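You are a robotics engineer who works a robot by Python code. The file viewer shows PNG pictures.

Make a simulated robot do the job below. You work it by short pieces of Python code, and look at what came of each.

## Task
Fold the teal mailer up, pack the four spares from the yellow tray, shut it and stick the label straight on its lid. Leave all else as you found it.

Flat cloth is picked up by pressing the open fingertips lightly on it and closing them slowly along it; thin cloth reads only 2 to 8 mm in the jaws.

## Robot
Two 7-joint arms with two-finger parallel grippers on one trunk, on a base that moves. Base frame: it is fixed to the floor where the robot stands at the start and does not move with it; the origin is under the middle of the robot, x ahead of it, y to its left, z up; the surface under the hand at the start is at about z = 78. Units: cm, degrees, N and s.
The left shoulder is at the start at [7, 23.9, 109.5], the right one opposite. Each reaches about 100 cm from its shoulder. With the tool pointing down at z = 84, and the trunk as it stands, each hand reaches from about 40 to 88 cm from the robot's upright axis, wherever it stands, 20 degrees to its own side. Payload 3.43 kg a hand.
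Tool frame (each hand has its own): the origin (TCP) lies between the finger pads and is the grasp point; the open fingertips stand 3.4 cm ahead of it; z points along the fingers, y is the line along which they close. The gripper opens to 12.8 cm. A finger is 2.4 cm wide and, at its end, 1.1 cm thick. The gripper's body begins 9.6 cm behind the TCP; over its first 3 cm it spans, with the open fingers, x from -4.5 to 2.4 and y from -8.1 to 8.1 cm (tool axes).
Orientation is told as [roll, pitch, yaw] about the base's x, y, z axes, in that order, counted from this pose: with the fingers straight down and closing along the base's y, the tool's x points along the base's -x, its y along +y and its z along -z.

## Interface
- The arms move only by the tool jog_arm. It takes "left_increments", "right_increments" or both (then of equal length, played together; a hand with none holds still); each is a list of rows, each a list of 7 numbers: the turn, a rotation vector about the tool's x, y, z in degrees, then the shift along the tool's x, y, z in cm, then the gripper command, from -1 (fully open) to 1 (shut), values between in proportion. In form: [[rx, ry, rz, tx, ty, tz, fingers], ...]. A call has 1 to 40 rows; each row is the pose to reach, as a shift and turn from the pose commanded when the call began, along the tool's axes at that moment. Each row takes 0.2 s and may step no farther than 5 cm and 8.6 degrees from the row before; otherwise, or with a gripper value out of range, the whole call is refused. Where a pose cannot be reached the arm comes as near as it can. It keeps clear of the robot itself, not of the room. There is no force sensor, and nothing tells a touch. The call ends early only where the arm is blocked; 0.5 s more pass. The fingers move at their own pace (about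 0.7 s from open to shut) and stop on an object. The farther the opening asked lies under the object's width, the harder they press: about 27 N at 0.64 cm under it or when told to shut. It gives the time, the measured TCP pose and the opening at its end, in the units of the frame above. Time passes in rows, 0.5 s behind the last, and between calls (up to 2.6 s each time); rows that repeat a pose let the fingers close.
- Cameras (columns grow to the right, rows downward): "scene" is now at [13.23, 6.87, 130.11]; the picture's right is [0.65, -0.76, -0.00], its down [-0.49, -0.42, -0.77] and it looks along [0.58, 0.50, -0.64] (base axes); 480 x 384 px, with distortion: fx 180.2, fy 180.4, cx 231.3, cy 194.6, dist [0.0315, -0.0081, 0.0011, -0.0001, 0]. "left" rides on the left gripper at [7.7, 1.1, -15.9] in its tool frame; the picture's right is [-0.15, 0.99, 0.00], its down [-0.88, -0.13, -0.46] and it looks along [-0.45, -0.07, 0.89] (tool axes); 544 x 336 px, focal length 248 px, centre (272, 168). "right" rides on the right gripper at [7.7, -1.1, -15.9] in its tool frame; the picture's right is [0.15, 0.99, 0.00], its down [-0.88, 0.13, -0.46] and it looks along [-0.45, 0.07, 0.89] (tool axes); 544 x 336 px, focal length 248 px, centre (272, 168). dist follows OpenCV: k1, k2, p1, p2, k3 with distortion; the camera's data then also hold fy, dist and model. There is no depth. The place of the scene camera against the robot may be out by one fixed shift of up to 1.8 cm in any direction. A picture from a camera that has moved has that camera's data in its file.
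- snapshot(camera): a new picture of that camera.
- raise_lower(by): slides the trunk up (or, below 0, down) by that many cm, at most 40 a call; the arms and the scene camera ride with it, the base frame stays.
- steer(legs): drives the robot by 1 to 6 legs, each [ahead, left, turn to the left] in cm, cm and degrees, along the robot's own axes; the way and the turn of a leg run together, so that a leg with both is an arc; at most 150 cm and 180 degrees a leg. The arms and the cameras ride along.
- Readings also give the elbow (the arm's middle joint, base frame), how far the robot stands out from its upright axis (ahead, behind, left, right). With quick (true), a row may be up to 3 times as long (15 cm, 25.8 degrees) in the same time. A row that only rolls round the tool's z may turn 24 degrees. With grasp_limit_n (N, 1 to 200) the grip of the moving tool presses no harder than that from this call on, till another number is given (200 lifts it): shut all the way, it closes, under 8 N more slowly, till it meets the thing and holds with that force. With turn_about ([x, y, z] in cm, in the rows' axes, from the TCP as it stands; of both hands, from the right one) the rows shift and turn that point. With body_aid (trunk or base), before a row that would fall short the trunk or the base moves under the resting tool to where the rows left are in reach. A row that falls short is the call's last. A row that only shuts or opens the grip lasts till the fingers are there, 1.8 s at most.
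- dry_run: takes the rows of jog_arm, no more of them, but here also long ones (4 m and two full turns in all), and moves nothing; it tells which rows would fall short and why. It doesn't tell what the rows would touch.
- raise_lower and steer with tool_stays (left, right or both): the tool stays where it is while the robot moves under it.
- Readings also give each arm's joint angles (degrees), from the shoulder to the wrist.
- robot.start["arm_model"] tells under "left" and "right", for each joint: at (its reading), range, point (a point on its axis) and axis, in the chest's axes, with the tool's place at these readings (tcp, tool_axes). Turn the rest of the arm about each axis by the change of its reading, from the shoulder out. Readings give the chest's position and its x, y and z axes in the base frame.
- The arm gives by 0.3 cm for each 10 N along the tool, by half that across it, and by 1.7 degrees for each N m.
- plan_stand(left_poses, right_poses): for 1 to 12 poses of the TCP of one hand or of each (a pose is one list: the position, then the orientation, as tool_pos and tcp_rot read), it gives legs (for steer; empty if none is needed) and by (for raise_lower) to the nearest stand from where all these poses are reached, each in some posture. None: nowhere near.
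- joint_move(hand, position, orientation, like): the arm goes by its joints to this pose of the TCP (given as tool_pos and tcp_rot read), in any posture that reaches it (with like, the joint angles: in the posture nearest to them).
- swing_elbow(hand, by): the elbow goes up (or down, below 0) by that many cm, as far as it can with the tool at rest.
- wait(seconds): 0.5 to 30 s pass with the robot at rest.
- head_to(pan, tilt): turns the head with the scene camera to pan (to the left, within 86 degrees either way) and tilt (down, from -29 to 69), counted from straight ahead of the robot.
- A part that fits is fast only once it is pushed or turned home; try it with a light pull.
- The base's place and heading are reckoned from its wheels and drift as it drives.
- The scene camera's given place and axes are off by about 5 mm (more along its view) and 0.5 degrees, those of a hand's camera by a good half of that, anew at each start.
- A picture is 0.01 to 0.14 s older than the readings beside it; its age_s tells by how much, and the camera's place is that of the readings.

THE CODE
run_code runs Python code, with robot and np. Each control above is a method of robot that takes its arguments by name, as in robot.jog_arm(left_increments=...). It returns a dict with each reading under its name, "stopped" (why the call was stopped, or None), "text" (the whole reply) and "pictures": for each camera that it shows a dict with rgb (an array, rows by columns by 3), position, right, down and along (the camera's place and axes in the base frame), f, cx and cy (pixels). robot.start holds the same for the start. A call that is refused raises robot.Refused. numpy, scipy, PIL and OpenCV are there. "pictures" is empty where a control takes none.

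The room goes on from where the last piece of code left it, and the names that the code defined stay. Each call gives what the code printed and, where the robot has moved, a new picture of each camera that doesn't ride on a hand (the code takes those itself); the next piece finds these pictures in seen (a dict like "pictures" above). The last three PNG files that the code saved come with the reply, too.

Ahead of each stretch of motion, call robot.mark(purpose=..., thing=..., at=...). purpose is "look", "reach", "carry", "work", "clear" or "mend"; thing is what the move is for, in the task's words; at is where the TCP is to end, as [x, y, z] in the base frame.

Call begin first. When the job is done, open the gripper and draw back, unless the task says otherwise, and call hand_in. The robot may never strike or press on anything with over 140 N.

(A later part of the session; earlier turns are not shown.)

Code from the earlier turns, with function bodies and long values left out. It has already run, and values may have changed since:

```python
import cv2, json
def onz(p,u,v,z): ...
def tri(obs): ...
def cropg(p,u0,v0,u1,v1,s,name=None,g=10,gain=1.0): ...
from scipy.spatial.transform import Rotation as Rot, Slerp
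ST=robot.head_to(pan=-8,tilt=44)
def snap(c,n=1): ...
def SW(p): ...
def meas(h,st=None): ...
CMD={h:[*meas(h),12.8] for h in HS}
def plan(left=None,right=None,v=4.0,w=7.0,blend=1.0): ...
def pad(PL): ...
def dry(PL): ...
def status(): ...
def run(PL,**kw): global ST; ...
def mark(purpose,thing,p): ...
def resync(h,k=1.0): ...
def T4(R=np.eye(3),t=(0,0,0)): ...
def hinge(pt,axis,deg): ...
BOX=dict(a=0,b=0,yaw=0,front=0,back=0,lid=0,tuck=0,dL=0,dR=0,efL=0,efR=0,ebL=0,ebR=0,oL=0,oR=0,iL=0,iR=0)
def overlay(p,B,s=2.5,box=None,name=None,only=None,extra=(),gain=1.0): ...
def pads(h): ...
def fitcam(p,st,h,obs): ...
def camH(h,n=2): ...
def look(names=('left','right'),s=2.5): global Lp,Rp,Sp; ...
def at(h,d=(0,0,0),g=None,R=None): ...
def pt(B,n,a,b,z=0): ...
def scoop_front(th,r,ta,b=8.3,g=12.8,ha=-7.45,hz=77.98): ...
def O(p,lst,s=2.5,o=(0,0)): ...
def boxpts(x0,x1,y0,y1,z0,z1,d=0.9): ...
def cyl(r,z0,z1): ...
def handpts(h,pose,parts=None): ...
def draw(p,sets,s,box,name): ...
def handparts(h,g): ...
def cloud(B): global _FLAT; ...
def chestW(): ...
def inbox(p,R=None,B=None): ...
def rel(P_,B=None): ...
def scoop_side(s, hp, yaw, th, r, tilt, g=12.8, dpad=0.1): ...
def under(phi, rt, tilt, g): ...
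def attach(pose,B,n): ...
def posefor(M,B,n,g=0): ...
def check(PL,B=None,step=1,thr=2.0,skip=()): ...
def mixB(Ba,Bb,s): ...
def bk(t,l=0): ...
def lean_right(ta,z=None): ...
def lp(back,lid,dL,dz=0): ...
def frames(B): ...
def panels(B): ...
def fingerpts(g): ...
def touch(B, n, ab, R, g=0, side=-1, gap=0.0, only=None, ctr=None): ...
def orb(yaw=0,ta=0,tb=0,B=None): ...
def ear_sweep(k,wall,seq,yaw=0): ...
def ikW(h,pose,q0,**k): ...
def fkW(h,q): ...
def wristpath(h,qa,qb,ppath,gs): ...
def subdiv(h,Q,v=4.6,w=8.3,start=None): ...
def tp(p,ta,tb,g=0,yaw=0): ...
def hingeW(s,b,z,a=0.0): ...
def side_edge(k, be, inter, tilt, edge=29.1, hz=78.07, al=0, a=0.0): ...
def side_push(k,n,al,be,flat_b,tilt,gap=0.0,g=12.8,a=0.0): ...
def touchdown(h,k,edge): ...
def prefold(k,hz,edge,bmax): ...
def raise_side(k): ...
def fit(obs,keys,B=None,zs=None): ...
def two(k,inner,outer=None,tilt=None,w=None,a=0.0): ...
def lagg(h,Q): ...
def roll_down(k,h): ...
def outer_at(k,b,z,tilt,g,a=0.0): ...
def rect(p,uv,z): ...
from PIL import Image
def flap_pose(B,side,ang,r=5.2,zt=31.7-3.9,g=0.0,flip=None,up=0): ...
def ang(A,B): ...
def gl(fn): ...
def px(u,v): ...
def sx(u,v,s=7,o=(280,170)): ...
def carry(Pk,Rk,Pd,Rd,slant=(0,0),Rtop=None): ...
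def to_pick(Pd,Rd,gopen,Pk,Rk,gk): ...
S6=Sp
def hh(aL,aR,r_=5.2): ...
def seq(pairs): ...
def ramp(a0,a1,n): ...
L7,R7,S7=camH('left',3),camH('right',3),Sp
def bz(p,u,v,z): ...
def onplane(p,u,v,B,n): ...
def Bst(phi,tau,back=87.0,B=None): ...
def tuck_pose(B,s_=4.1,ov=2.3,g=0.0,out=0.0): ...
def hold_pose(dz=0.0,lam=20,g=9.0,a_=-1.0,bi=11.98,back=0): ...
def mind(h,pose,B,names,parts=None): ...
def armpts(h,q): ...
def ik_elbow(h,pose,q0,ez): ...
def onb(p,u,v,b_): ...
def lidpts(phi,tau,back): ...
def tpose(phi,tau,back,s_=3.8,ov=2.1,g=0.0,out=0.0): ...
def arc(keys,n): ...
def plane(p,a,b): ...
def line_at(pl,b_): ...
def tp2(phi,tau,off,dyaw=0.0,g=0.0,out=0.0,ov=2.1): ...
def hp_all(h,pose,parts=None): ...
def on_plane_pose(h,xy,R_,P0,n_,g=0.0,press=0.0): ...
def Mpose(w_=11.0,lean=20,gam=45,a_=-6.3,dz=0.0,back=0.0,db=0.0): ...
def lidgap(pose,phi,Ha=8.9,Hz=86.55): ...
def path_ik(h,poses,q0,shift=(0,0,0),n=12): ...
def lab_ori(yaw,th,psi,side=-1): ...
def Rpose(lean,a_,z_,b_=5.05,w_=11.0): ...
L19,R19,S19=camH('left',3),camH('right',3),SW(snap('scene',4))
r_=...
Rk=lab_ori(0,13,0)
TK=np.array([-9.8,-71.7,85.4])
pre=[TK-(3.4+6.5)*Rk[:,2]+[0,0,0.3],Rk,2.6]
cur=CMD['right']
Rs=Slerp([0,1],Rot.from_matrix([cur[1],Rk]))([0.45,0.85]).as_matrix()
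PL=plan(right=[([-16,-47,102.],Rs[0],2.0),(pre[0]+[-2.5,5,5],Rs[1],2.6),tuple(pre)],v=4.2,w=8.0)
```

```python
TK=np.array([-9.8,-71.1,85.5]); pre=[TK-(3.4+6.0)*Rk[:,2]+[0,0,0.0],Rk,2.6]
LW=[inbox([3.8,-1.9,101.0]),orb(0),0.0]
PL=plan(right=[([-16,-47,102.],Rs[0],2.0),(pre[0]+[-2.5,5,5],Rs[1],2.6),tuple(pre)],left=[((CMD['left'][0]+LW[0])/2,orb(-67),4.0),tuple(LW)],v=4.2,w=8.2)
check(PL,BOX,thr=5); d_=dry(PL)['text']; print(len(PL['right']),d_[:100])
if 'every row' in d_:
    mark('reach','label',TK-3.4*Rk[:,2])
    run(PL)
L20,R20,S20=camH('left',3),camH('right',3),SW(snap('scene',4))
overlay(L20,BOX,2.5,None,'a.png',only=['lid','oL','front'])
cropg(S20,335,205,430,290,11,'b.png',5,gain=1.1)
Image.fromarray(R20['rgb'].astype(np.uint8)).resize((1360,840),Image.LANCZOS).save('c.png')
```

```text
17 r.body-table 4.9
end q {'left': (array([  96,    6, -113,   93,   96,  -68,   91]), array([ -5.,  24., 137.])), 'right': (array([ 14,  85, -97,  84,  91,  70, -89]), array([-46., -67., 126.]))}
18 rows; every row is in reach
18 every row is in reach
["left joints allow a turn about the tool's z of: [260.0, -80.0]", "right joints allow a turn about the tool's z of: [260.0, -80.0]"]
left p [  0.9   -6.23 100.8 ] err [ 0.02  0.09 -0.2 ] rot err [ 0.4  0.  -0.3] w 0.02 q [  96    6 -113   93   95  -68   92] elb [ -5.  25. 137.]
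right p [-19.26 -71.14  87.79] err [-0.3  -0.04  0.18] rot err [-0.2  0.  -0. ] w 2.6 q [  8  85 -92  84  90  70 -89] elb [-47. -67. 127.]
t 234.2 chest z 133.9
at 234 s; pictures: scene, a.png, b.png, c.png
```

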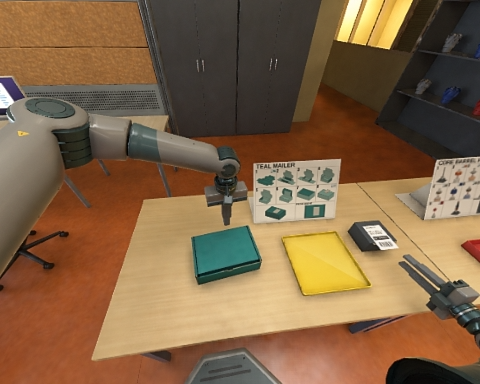

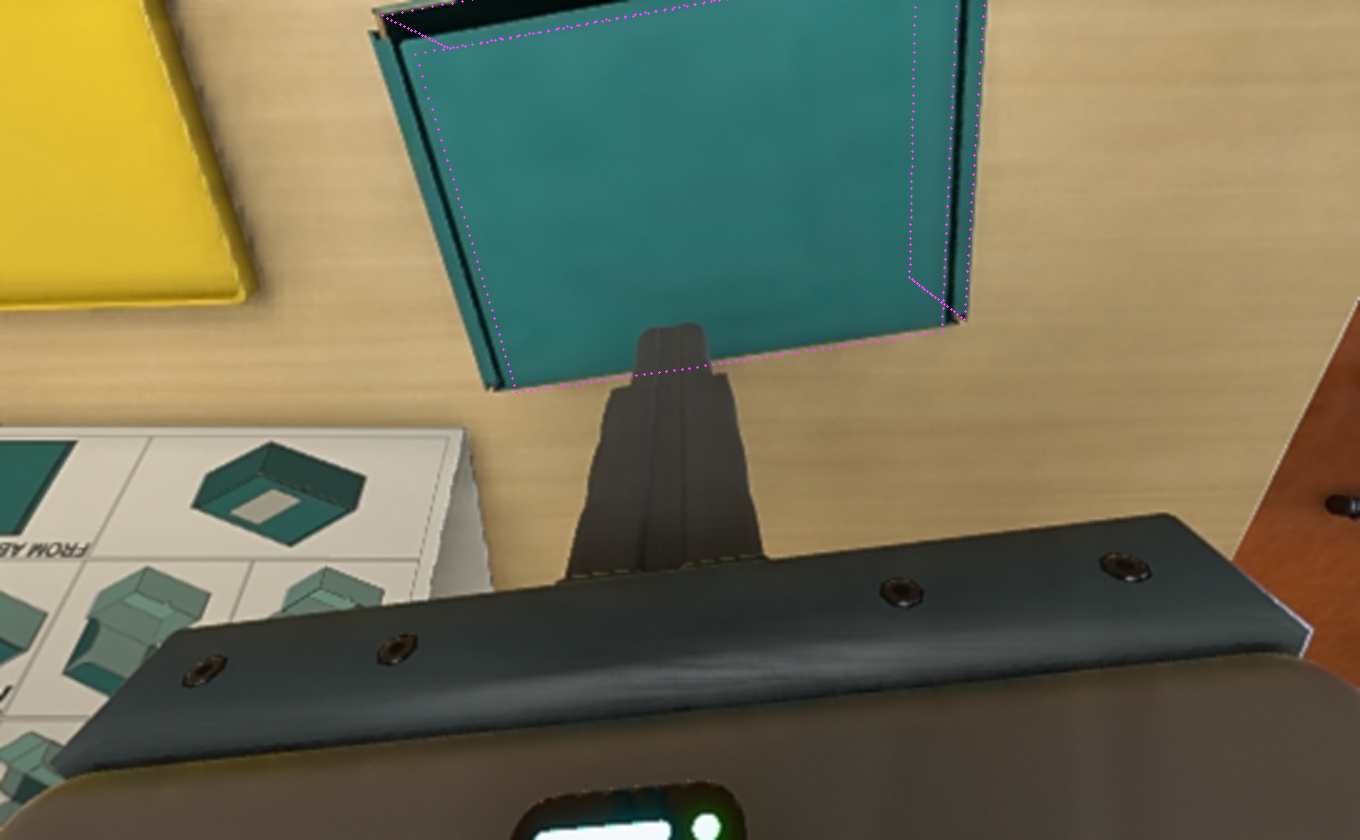

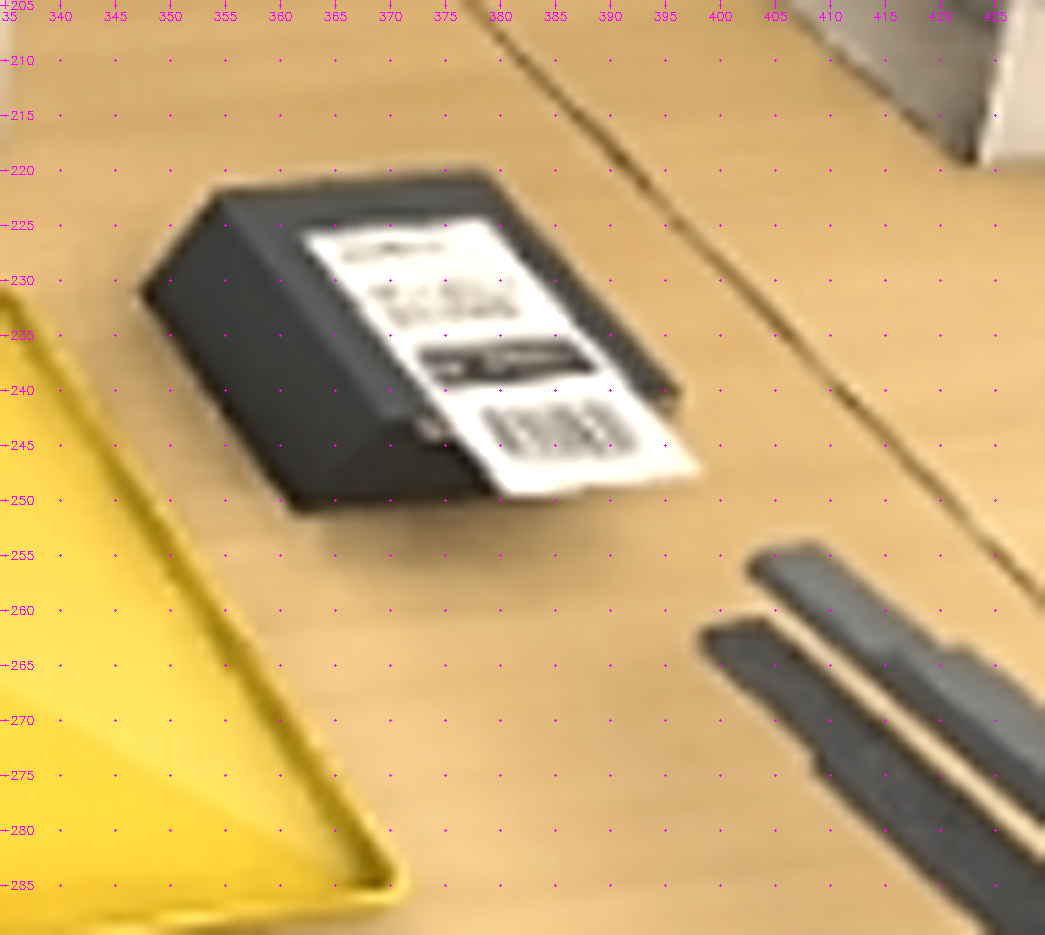

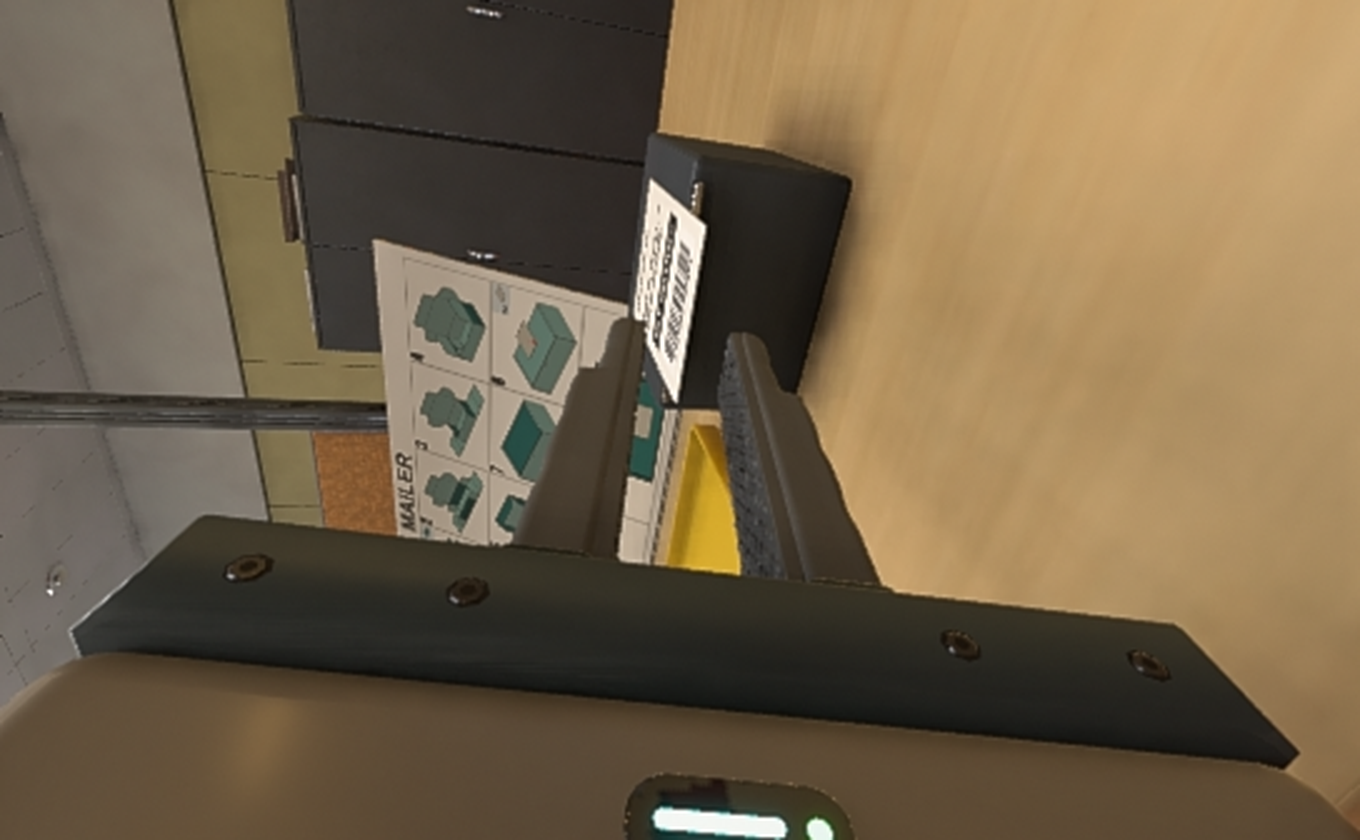

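```python
cropg(R20,245,45,345,175,9,'a.png',10,gain=1.3)
nr=tri([(R20,*px(707,226)),(S20,398.7,247.6),(S6,446.5,211.5)]); nl_=tri([(R20,*px(677,402)),(S20,380.6,249.9),(S6,423.7,213.3)]); fr=tri([(R20,*px(650,179)),(S20,378.8,224.4),(S6,415.3,186.3)])
for r_ in (nr,nl_,fr): print(r_[0].round(2),np.round(r_[1],1).tolist())
print('lip right',tri([(R20,*px(702,184)),(S6,441.7,205.3)]))
print('disp bottom',onz(R20,*px(851,180),78.0),onz(R20,*px(797,392),78.0), 'top near right',tri([(R20,*px(697,160)),(S20,396.7,240.3)]))
print('far-left',onz(S20,361.8,225.9,85.4))
```

```text
[-11.89 -74.83  85.77] [[1.0, 0.6], [0.1, 0.1], [0.1, -0.5]]
[-11.68 -67.3   85.63] [[1.9, 1.6], [0.2, -0.4], [0.3, -0.2]]
[ -0.4  -74.95  85.94] [[0.0, -0.0], [-0.3, -0.2], [0.4, 0.1]]
lip right (array([ -9.37, -76.01,  85.58]), [array([0.2, 0.1]), array([ 0.1, -0.1])])
disp bottom [ -7.02 -76.79  78.  ] [ -7.1  -66.07  78.  ] top near right (array([ -8.66, -76.79,  85.73]), [array([0.3, 0.3]), array([ 0.1, -0.1])])
far-left [ -0.01 -67.55  85.4 ]
at 234 s; pictures: a.png
```

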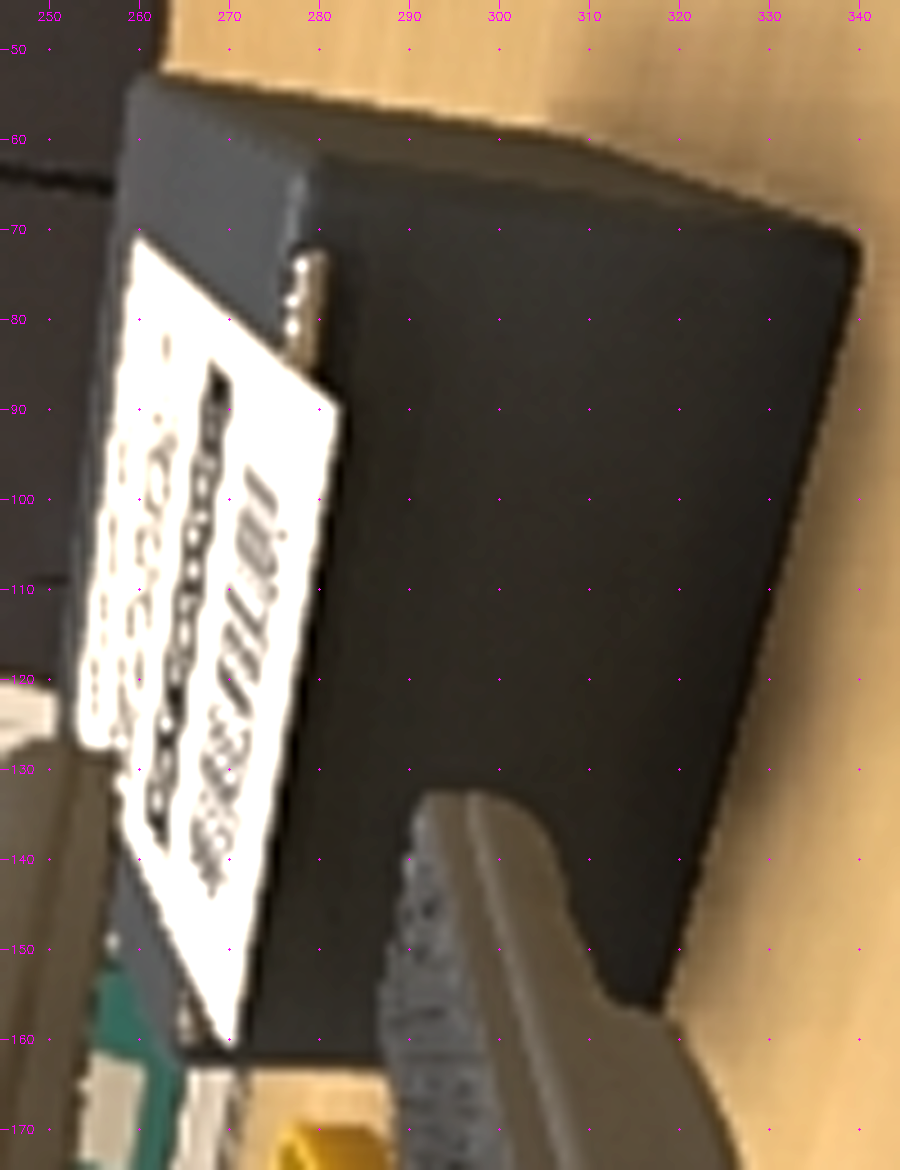

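```python
Rk=lab_ori(-0.5,6,0); TK=np.array([-9.6,-71.08,85.55]); G=TK-3.4*Rk[:,2]
PL=plan(right=[(G-2.6*Rk[:,2],lab_ori(-0.5,7,0),2.4),(G,Rk,2.2,1.2)],v=2.0)
check(PL,BOX,thr=3); 
PL['right']+=[[G,Rk,2.2],[G+[0,0,0.2],Rk,1.0],[G+[0,0,0.45],Rk,0.0],[G+[0,0,0.5],Rk,0.0],[G+[0,0,0.5],Rk,0.0]]
d_=dry(PL)['text']; print(d_[:60], min(hp_all('right',q)[:,2].min() for q in PL['right']))
if 'every row' in d_:
    mark('reach','label',G)
    run(PL)
R21,S21=camH('right',3),SW(snap('scene',4))
cropg(S21,335,205,430,290,11,'b.png',5,gain=1.1)
cropg(R21,235,35,365,215,6,'a.png',10,gain=1.3)
```

```text
2 r.body-table 2.6
3 r.body-table 2.2
4 r.body-table 2.0
5 r.body-table 1.9
end q {'right': (array([ 13,  76, -89,  73,  89,  70, -87]), array([-45., -66., 121.]))}
11 rows; every row is in reach
every row is in reach 79.94721675490158
["right joints allow a turn about the tool's z of: [260.0, -80.0]"]
left p [  0.92  -6.22 100.8 ] err [ 0.05  0.1  -0.2 ] rot err [ 0.4  0.  -0.3] w 0.02 q [  96    6 -112   93   95  -68   92] elb [ -5.  25. 137.]
right p [-13.37 -71.19  86.57] err [-0.39 -0.14  0.16] rot err [-0.  -0.4 -0.1] w 0.0 q [ 16  78 -94  75  91  72 -87] elb [-44. -66. 122.]
t 236.5 chest z 133.64
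at 237 s; pictures: scene, b.png, a.png
```

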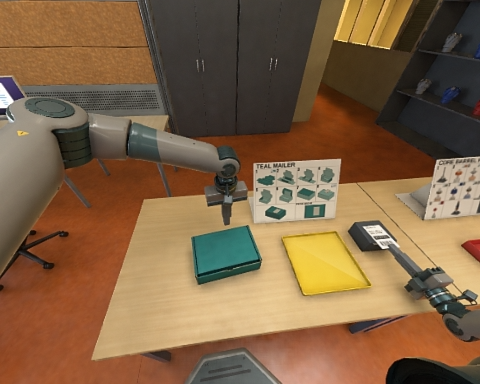

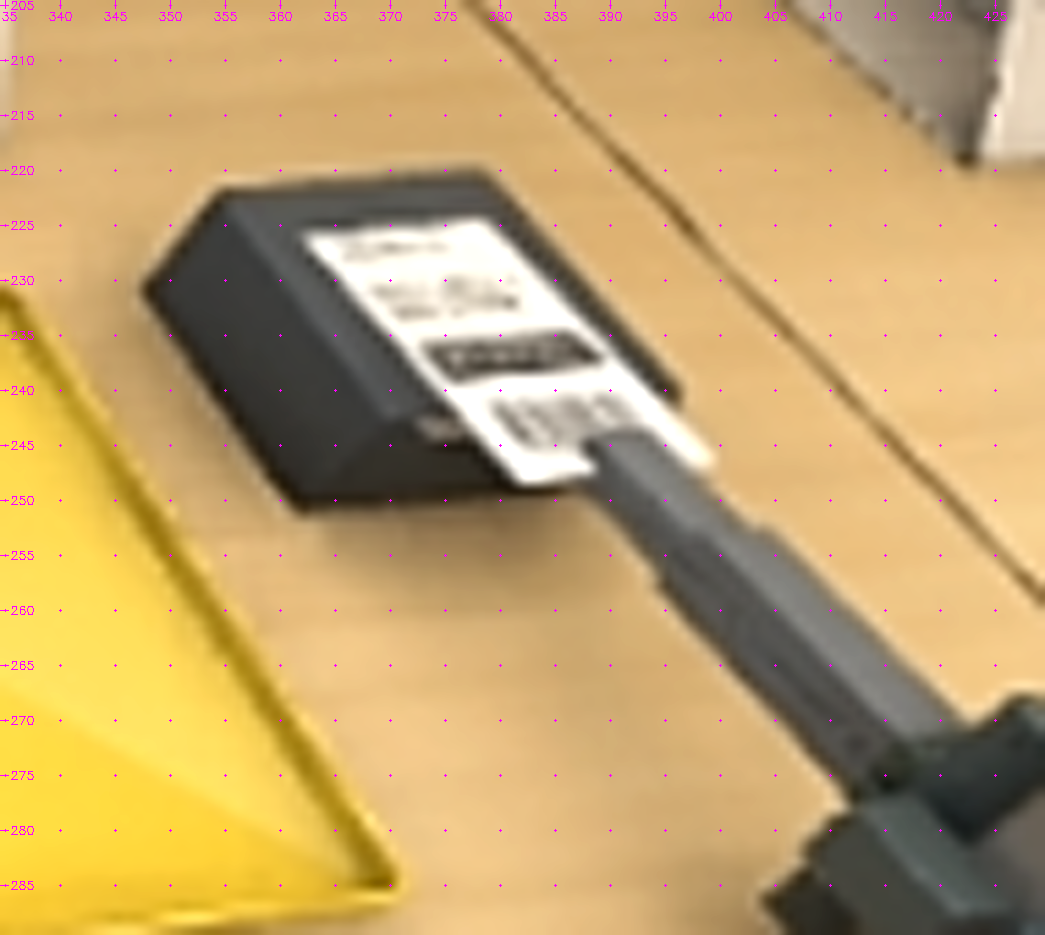

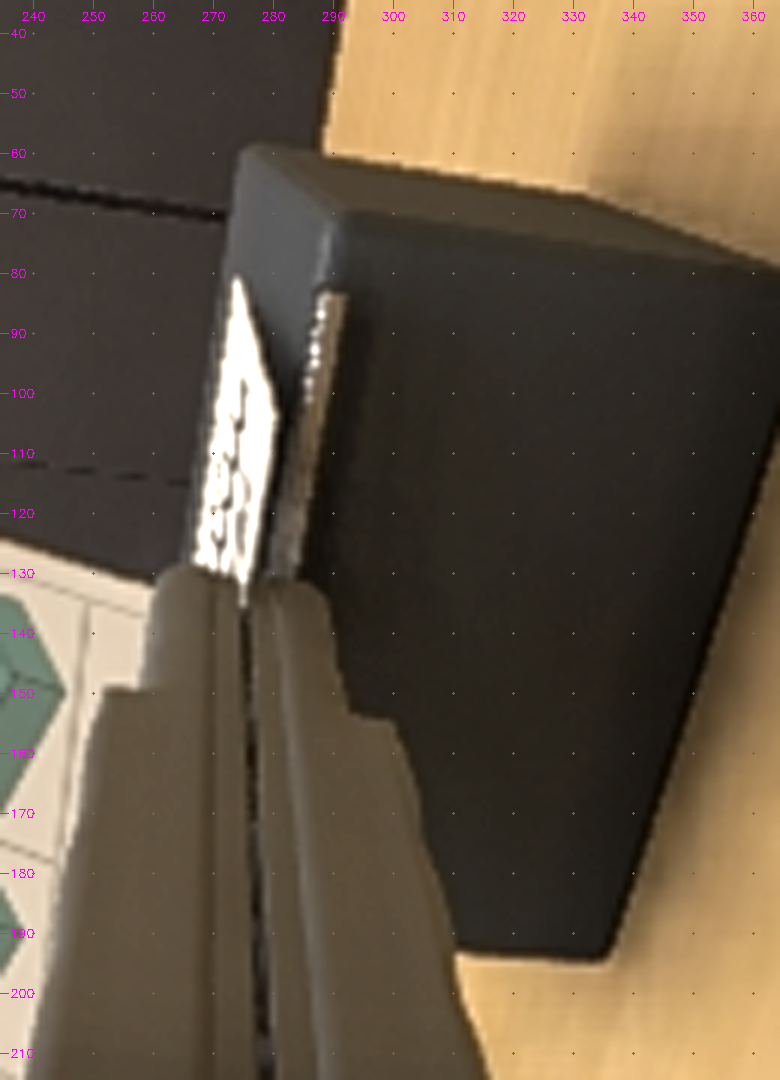

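```python
c=CMD['right']
PL=plan(right=[(c[0]+[0,0,1.5],Rk,0.0,1.0),(c[0]+[-1.5,1.5,7.5],lab_ori(0,9,0),0.0)],v=2.6)
mark('carry','label onto the lid',inbox([-7.4,-1.9,89]))
run(PL)
R22,S22=camH('right',3),SW(snap('scene',5))
cropg(S22,335,195,430,280,11,'b.png',5,gain=1.1)
cropg(R22,235,35,365,215,6,'a.png',10,gain=1.3)
```

```text
["right joints allow a turn about the tool's z of: [260.0, -80.0]"]
left p [  0.92  -6.24 100.8 ] err [ 0.04  0.08 -0.2 ] rot err [ 0.4  0.  -0.3] w 0.02 q [  96    6 -112   93   95  -68   92] elb [ -5.  25. 137.]
right p [-14.8  -69.64  94.04] err [-0.31 -0.09  0.13] rot err [-0.2  0.  -0. ] w 0.0 q [ 16  90 -92  92  92  67 -93] elb [-47. -67. 131.]
t 238.1 chest z 133.63
at 238 s; pictures: scene, b.png, a.png
```

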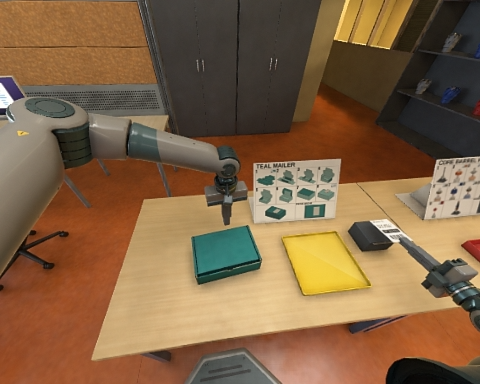

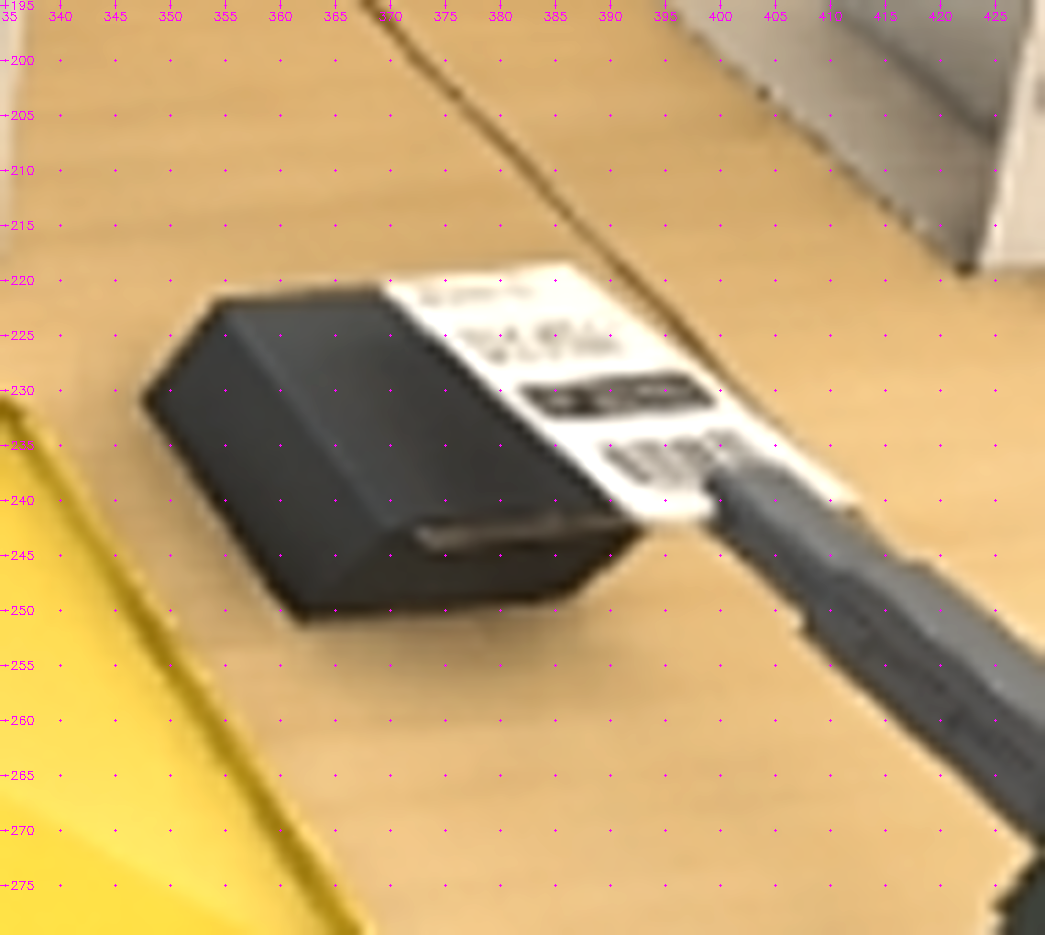

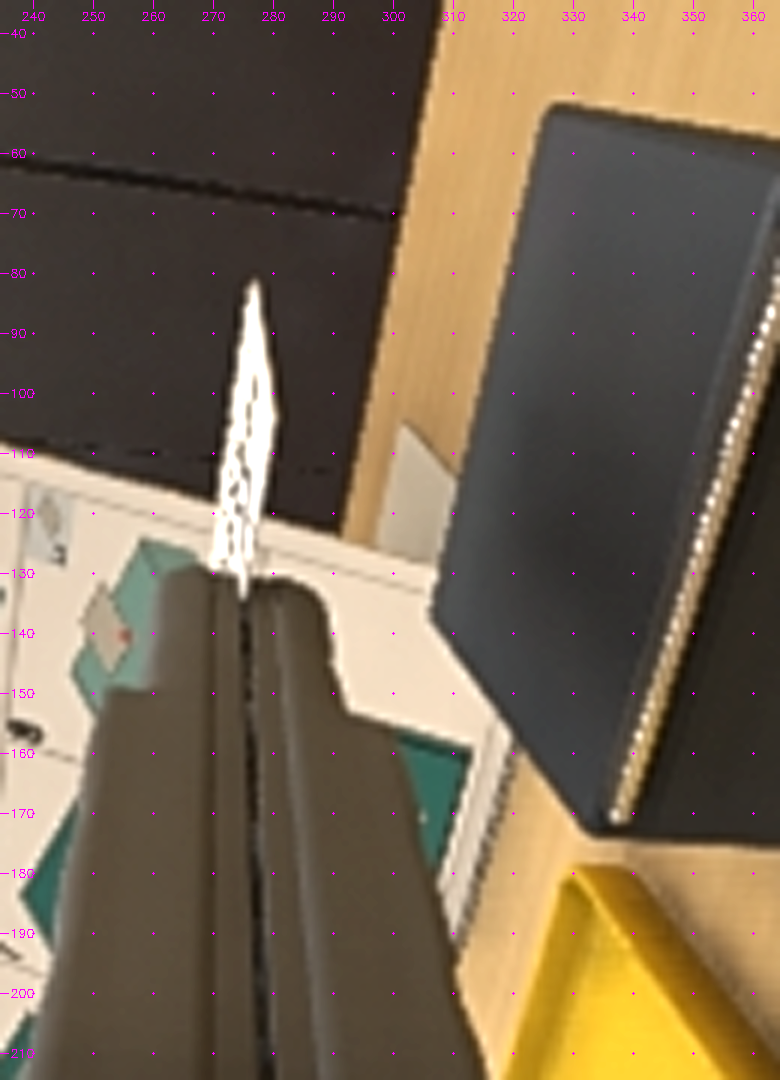

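```python
L22=camH('left',3)
def edgefit(p,pa,pb,z,w=3,n=25,sign=0):
    g_=cv2.GaussianBlur(p['rgb'].astype(np.float32),(0,0),0.7); pa=np.array(pa,float); pb=np.array(pb,float)
    d=(pb-pa)/np.linalg.norm(pb-pa); nn=np.array([-d[1],d[0]]); out=[]
    for t_ in np.linspace(0,1,n):
        c_=pa+(pb-pa)*t_; ss=np.arange(-w,w+.01,.1); xy=(c_+ss[:,None]*nn).astype(np.float32)
        v_=cv2.remap(g_,xy[None,:,0],xy[None,:,1],cv2.INTER_CUBIC)[0]
        gr=np.gradient(v_.sum(1)); gr=np.linalg.norm(np.gradient(v_,axis=0),axis=1) if sign==0 else sign*gr
        out.append(onz(p,*(c_+ss[np.argmax(gr)]*nn),z))
    out=np.array(out); m_=out.mean(0); u_=np.linalg.svd(out-m_)[2][0]
    return rel(m_).round(2),round((np.degrees(np.arctan2(u_[1],u_[0]))+45)%90-45,2),round(float(np.std((out-m_)@np.array([-u_[1],u_[0],0]))),3)
print('back',edgefit(L22,px(520,387),px(625,373),86.5),edgefit(L22,px(725,359),px(935,327),86.5))
print('front',edgefit(L22,px(420,38),px(600,5),86.5))
print('right wall outer',edgefit(L22,px(378,55),px(481,375),86.5))
print('left wall outer',edgefit(L22,px(987,10),px(968,310),86.5))
print('lid right',edgefit(L22,px(407,55),px(498,375),86.5,w=2,sign=-1),'lid left',edgefit(L22,px(958,10),px(945,310),86.5,w=2,sign=1))
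pm,Rm_=meas('right')
def on_jaw(p,u,v):
    o_=np.array(p['position']); d=onz(p,u,v,60.0)-o_; t_=((pm-o_)@Rm_[:,1])/(d@Rm_[:,1]); return ((o_+t_*d-pm)@Rm_).round(2)
print([on_jaw(S22,*c) for c in [(368.5,220.6),(386.2,218.6),(413,240.7),(392.5,242.2)]])
print('tri',[((tri([(R22,*a),(S22,*b)])[0]-pm)@Rm_).round(2) for a,b in [((277,80.3),(386.2,218.6)),((281,103.5),(413,240.7))]])
```

```text
back (array([ 8.52, -8.09, 86.5 ]), np.float64(7.43), 0.028) (array([ 8.46,  5.5 , 86.5 ]), np.float64(7.0), 0.037)
front (array([-7.69, -7.01, 86.5 ]), np.float64(6.76), 0.026)
right wall outer (array([ -0.45, -12.86,  86.5 ]), np.float64(7.04), 0.034)
left wall outer (array([ 0.89, 12.43, 86.5 ]), np.float64(6.91), 0.028)
lid right (array([ -0.3 , -11.73,  86.5 ]), np.float64(7.05), 0.034) lid left (array([ 0.73, 11.35, 86.5 ]), np.float64(6.83), 0.024)
[array([-4.14, -0.  , 13.02]), array([ 3.76, -0.  , 13.08]), array([3.62, 0.  , 1.33]), array([-4.06, -0.  ,  1.69])]
tri [array([ 3.74,  0.01, 13.07]), array([3.81, 0.1 , 1.42])]
at 238 s; pictures: none, as the robot has not moved
```

```python
def zoom(p,u0,v0,u1,v1,s_,rot=0,gain=1.0):
    im_=cv2.resize(p['rgb'].astype(np.uint8)[v0:v1,u0:u1],None,fx=s_,fy=s_,interpolation=cv2.INTER_LANCZOS4)
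    return np.rot90(np.clip(im_*gain,0,255).astype(np.uint8),rot)
Image.fromarray(zoom(R20,150,95,275,230,8,-1,1.2)).save('a.png')
Image.fromarray(zoom(R22,200,105,275,190,10,-1,1.1)).save('b.png')
Image.fromarray(zoom(S7,255,105,370,195,9,0,1.0)).save('c.png')
```

```text
at 238 s; pictures: a.png, b.png, c.png
```

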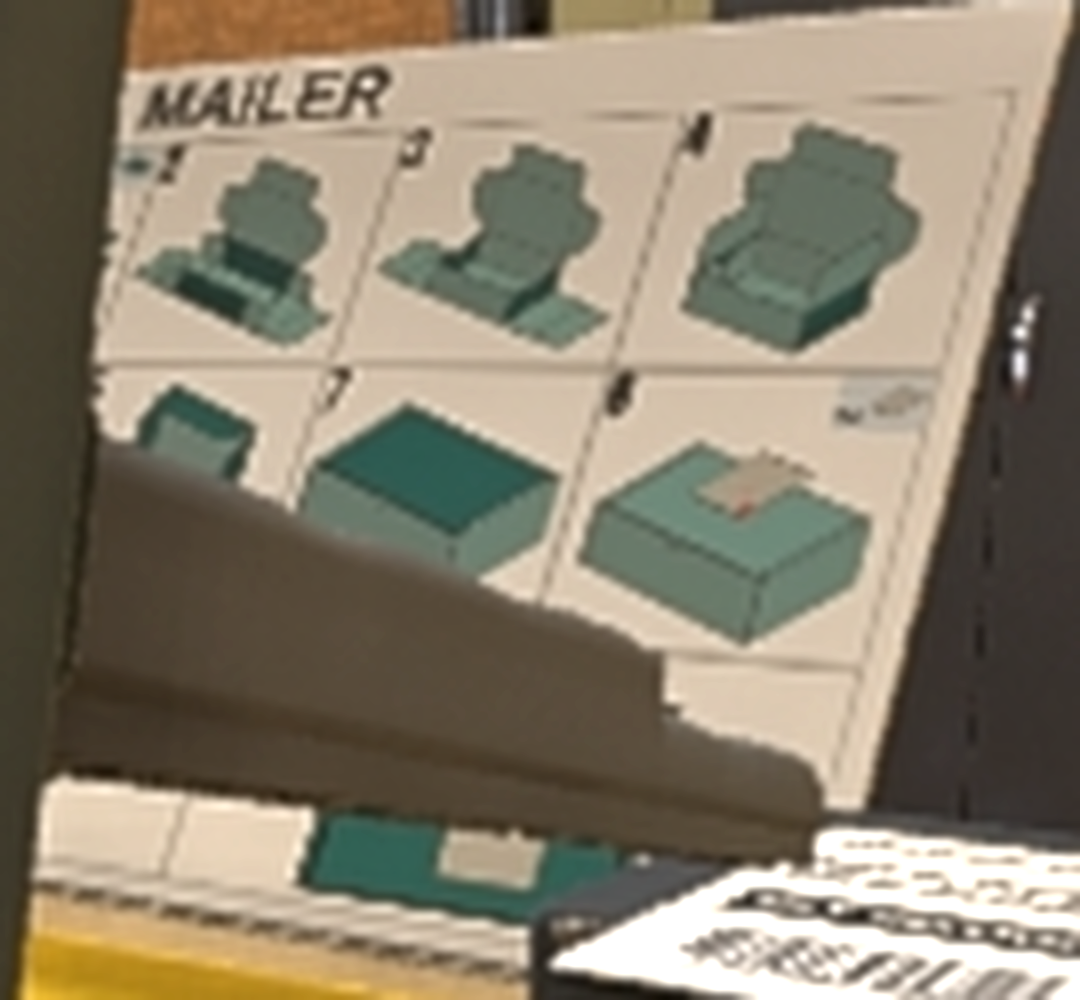

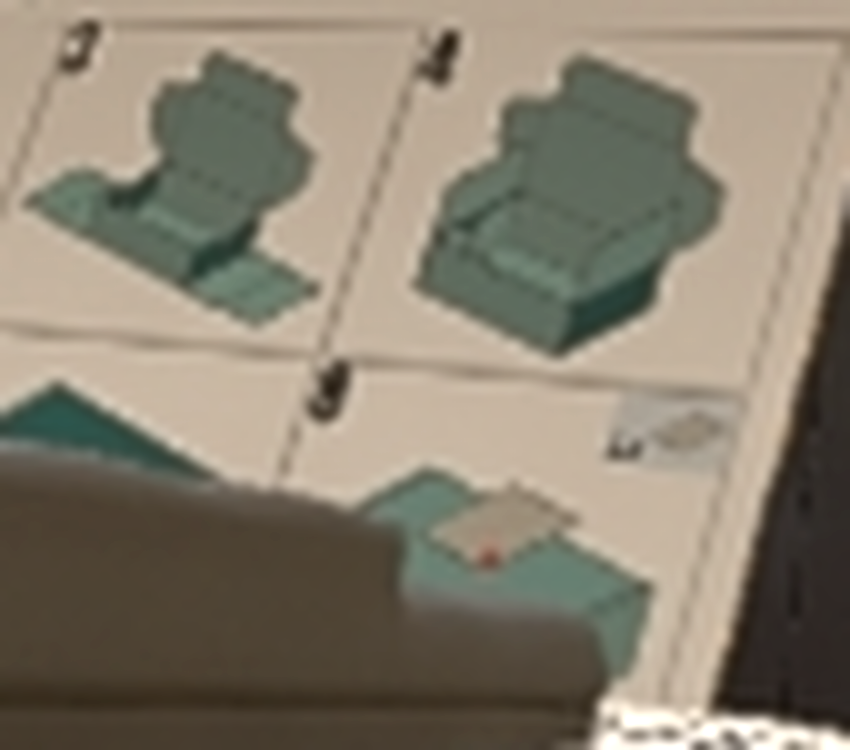

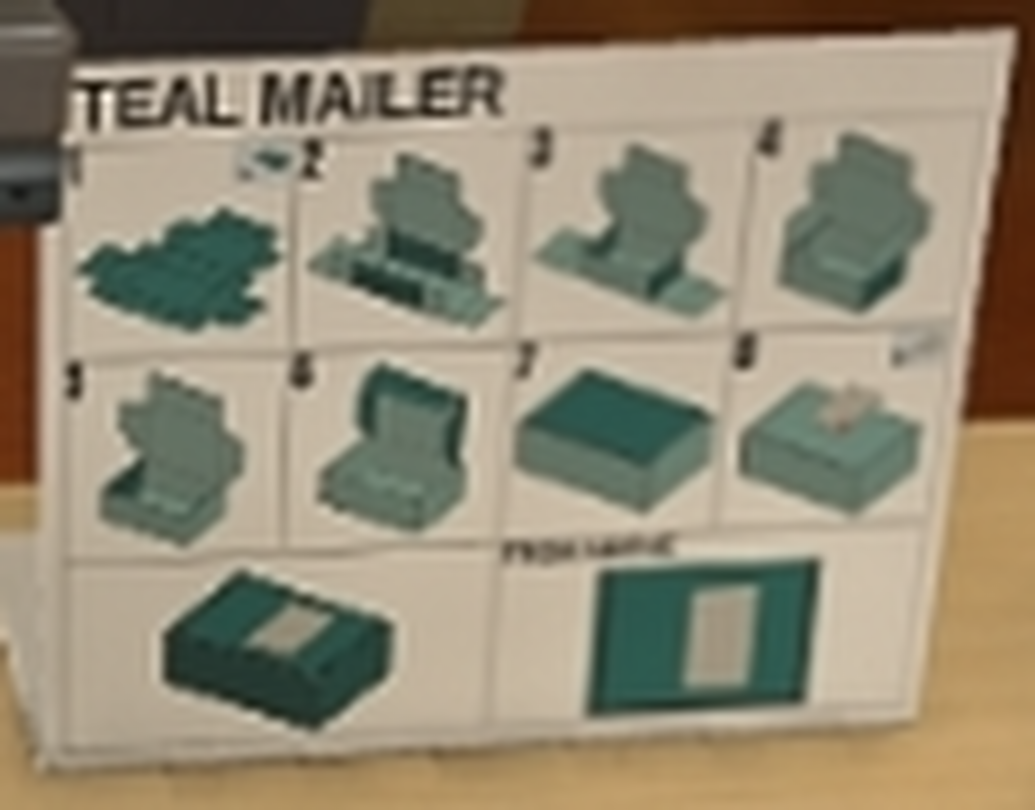

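```python
BOX.update(yaw=6.95)
LIDZ=86.55
def lay(th=10.0,dz=0.0,da=0.0,db=0.0,dy=0.0,g=0.0):
    R_=lab_ori(BOX['yaw']+dy,th,0); F_=inbox([6.2+da,-2.1+db,LIDZ+dz])
    return [F_-13.07*R_[:,2],R_,g]
HV=lay(11,2.0,0.3); print(HV[0])
c=CMD['right']
PL=plan(right=[([-13.0,-45,95.5],lab_ori(2,12,0),0.0),(HV[0]+[-0.8,-8,2.8],lab_ori(6,12,0),0.0),(HV[0],HV[1],0.0,2.5)],v=4.0)
check(PL,BOX,thr=4); print(len(PL['right'])); print(dry(PL)['text'][:500])
Pall={'right':PL['right']+[lay(9.5,0,0.3)]+[[lay(9.5,0,0.3)[0]-lay(9.5)[1][:,2]*d_,lay(9.5)[1],1.0] for d_ in (2,4)]}
print(dry(Pall)['text'][:500]); check(Pall,BOX,thr=0.1)
```

```text
[-9.15 -7.73 91.04]
11 r IK e0.0 m0 q[  21   55  -89  134  123   79 -172]
12 r IK e0.0 m0 q[  31   49 -100  133  125   87 -172]
13 r IK e0.0 m0 q[  37   42 -107  131  127   93 -172]
14 r IK e0.0 m0 q[  38   38 -109  129  128   95 -172]
15 r IK e0.0 m0 q[  38   34 -109  126  129   97 -172]
16 r IK e0.0 m0 q[  38   31 -109  123  129   97 -172]
17 r IK e0.0 m0 q[  38   29 -109  122  130   97 -172]
end q {'right': (array([  38,   29, -109,  122,  130,   97, -172]), array([-25., -43., 102.]))}
18
18 rows; every row is in reach
every row is in reach
21 rows; every row is in reach
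every row is in reach
11 r IK e0.0 m0 q[  21   55  -89  134  123   79 -172]
12 r IK e0.0 m0 q[  31   49 -100  133  125   87 -172]
13 r IK e0.0 m0 q[  37   42 -107  131  127   93 -172]
14 r IK e0.0 m0 q[  38   38 -109  129  128   95 -172]
15 r IK e0.0 m0 q[  38   34 -109  126  129   97 -172]
16 r IK e0.0 m0 q[  38   31 -109  123  129   97 -172]
17 r IK e0.0 m0 q[  38   29 -109  122  130   97 -172]
18 r IK e0.0 m3 q[  37   28 -110  117  127   96 -169]
19 r IK e0.0 m2 q[  35   29 -111  119  125   98 -170]
20 r IK e0.0 m1 q[  34   29 -112  121  123  100 -171]
end q {'right': (array([  34,   29, -112,  121,  123,  100, -171]), array([-27., -43., 100.]))}
at 238 s; pictures: scene
```

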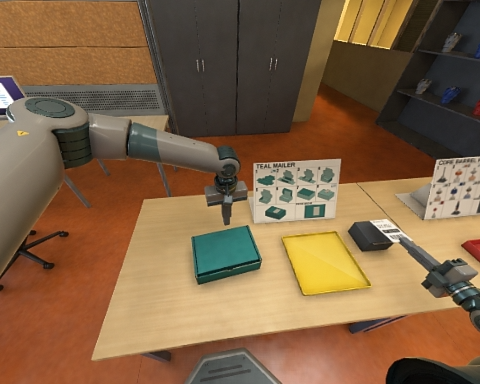

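```python
mark('carry','label onto the lid',lay()[0])
run(PL)
L23,R23,S23=camH('left',3),camH('right',3),SW(snap('scene',4))
Image.fromarray(L23['rgb'].astype(np.uint8)).resize((1360,840),Image.LANCZOS).save('a.png')
cropg(S23,180,205,290,310,9,'b.png',10,gain=1.2)
cropg(R23,235,15,365,215,5,'c.png',10,gain=1.3)
```

```text
["right joints allow a turn about the tool's z of: [360.0, -10.0]"]
left p [  0.92  -6.2  100.81] err [ 0.04  0.13 -0.19] rot err [ 0.4  0.  -0.3] w 0.02 q [  96    5 -112   93   95  -68   92] elb [ -5.  25. 137.]
right p [-9.57 -8.01 90.92] err [-0.42 -0.28 -0.12] rot err [-0.2  0.1 -0. ] w 0.0 q [  37   30 -109  123  128   98 -173] elb [-25. -43. 102.]
t 243.0 chest z 133.53
at 243 s; pictures: scene, a.png, b.png, c.png
```

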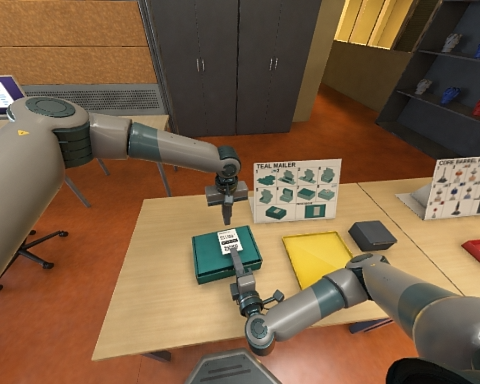

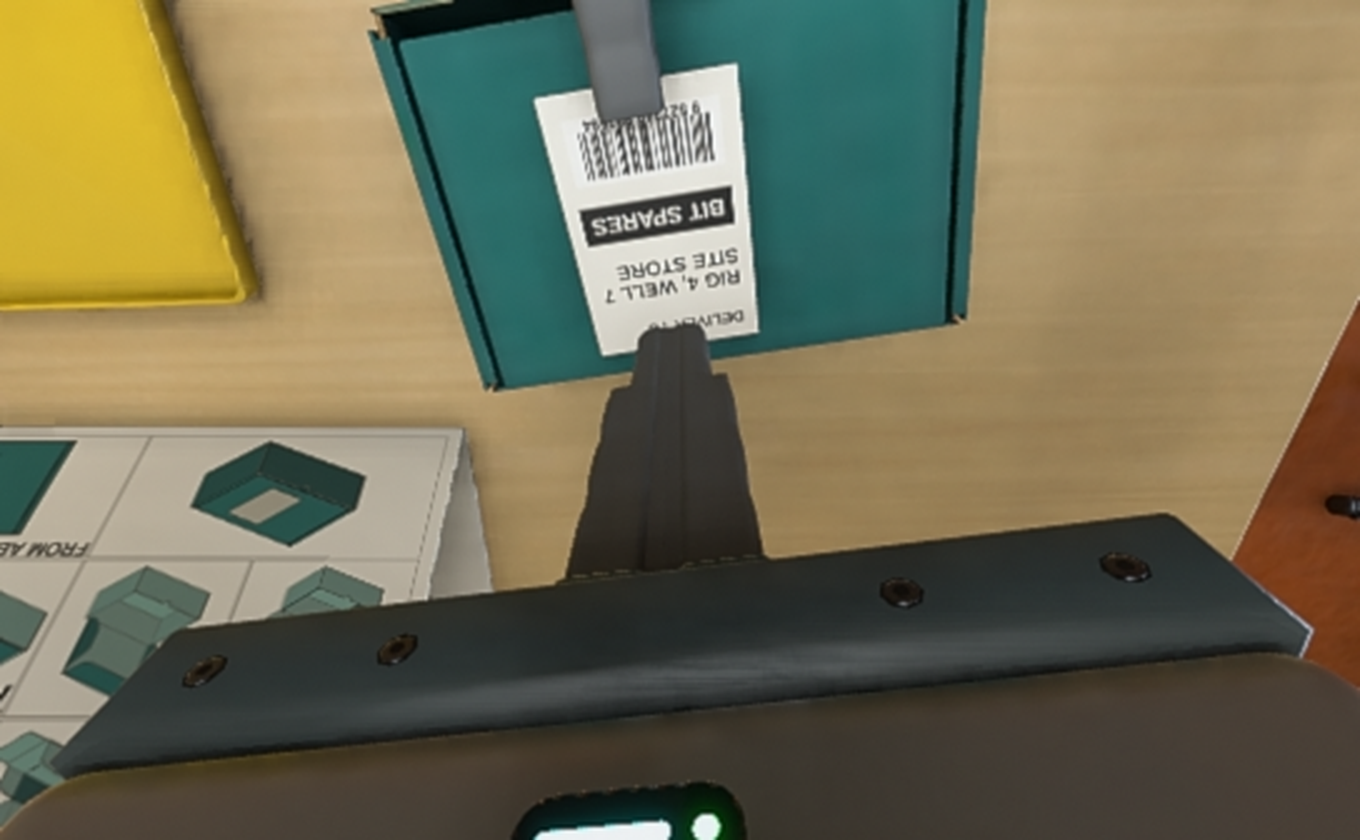

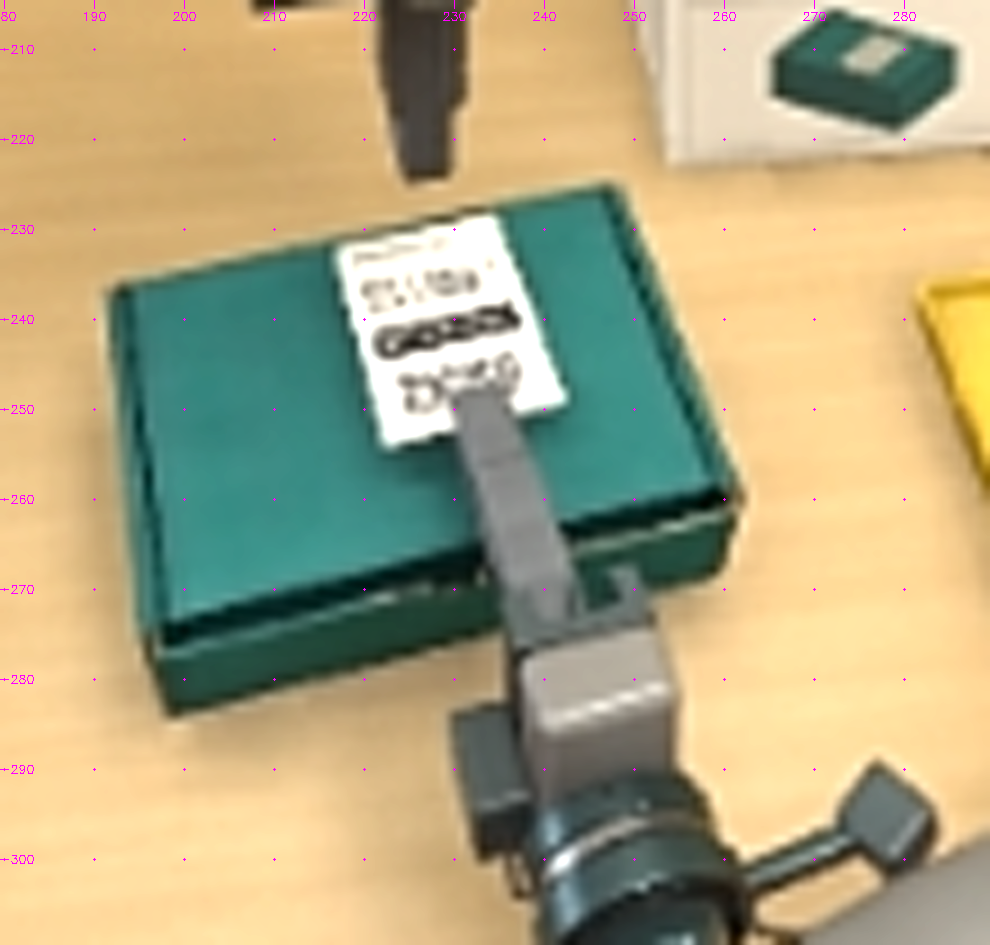

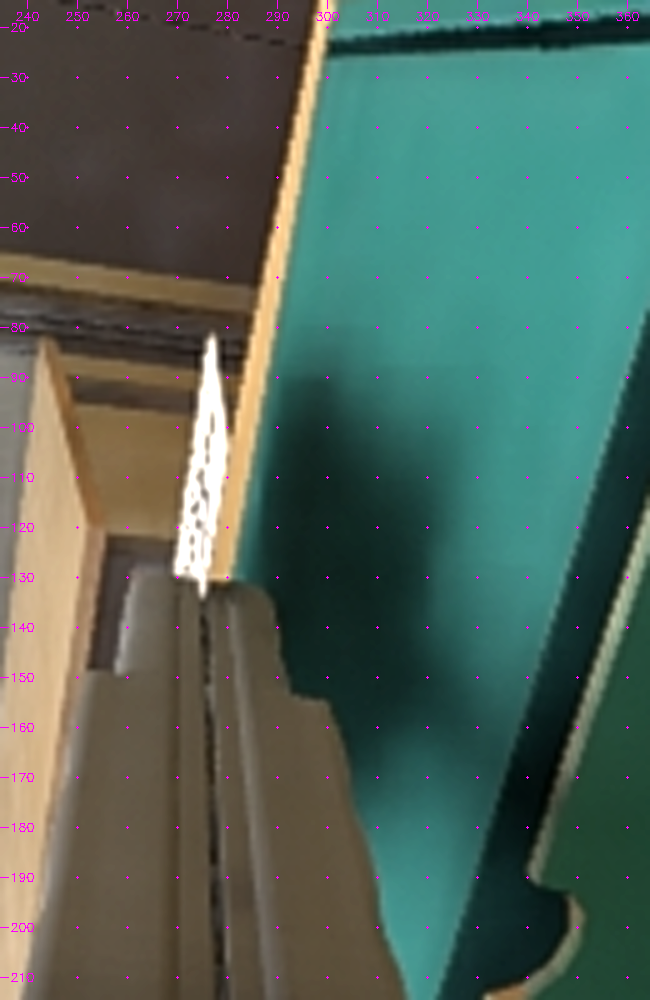

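```python
pm,Rm_=meas('right')
def on_jawW(p,u,v):
    o_=np.array(p['position']); d=onz(p,u,v,60.0)-o_; t_=((pm-o_)@Rm_[:,1])/(d@Rm_[:,1]); return o_+t_*d
C4=np.array([rel(on_jawW(L23,*px(*c))) for c in [(534,99),(737,63),(759,332),(602,356)]]); print(C4.round(2))
print('yaw vs box: sides',np.degrees(np.arctan2(C4[3,1]-C4[0,1],C4[3,0]-C4[0,0])).round(2),np.degrees(np.arctan2(C4[2,1]-C4[1,1],C4[2,0]-C4[1,0])).round(2),'ends',np.degrees(np.arctan2(C4[0,0]-C4[1,0],C4[1,1]-C4[0,1])).round(2),np.degrees(np.arctan2(C4[3,0]-C4[2,0],C4[2,1]-C4[3,1])).round(2))
print('back',edgefit(L23,px(520,387),px(600,376),86.5),edgefit(L23,px(775,352),px(935,327),86.5))
print('right wall outer',edgefit(L23,px(378,55),px(481,375),86.5),'left wall outer',edgefit(L23,px(987,10),px(968,310),86.5))
# lid height from the right camera: its back edge against the far table edge
print('lid back edge z by right camera',[ (lambda o_,d: (o_+d*((8.5-o_[0])/d[0])).round(2))(rel(np.array(R23['position'])),rel(np.array(R23['position'])+R23['along']+R23['right']*(u-R23['cx'])/R23['f']+R23['down']*(v-R23['cy'])/R23['f'])-rel(np.array(R23['position']))) for u,v in [(299,30),(282,128)]])
print('lid front edge z',[ (lambda o_,d: (o_+d*((-7.69-o_[0])/d[0])).round(2))(rel(np.array(R23['position'])),rel(np.array(R23['position'])+R23['along']+R23['right']*(u-R23['cx'])/R23['f']+R23['down']*(v-R23['cy'])/R23['f'])-rel(np.array(R23['position']))) for u,v in [(363,79),(322,212)]])
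print('far edge by hand',rel(pm+13.07*Rm_[:,2]))
```

```text
[[-4.65 -5.89 90.51]
 [-4.65  1.77 90.49]
 [ 6.69  1.8  88.26]
 [ 6.72 -5.92 88.28]]
yaw vs box: sides -0.15 0.14 ends 0.03 0.23
back (array([ 8.48, -8.76, 86.5 ]), np.float64(6.93), 0.036) (array([ 8.48,  6.8 , 86.5 ]), np.float64(7.03), 0.042)
right wall outer (array([ -0.49, -12.85,  86.5 ]), np.float64(7.0), 0.034) left wall outer (array([ 0.93, 12.43, 86.5 ]), np.float64(6.83), 0.029)
lid back edge z by right camera [array([  8.5 , -11.47,  86.24]), array([ 8.5,  0.1, 86.2])]
lid front edge z [array([-7.69, -8.78, 86.4 ]), array([-7.69,  1.35, 86.45])]
far edge by hand [ 6.05 -2.34 88.4 ]
at 243 s; pictures: none, as the robot has not moved
```

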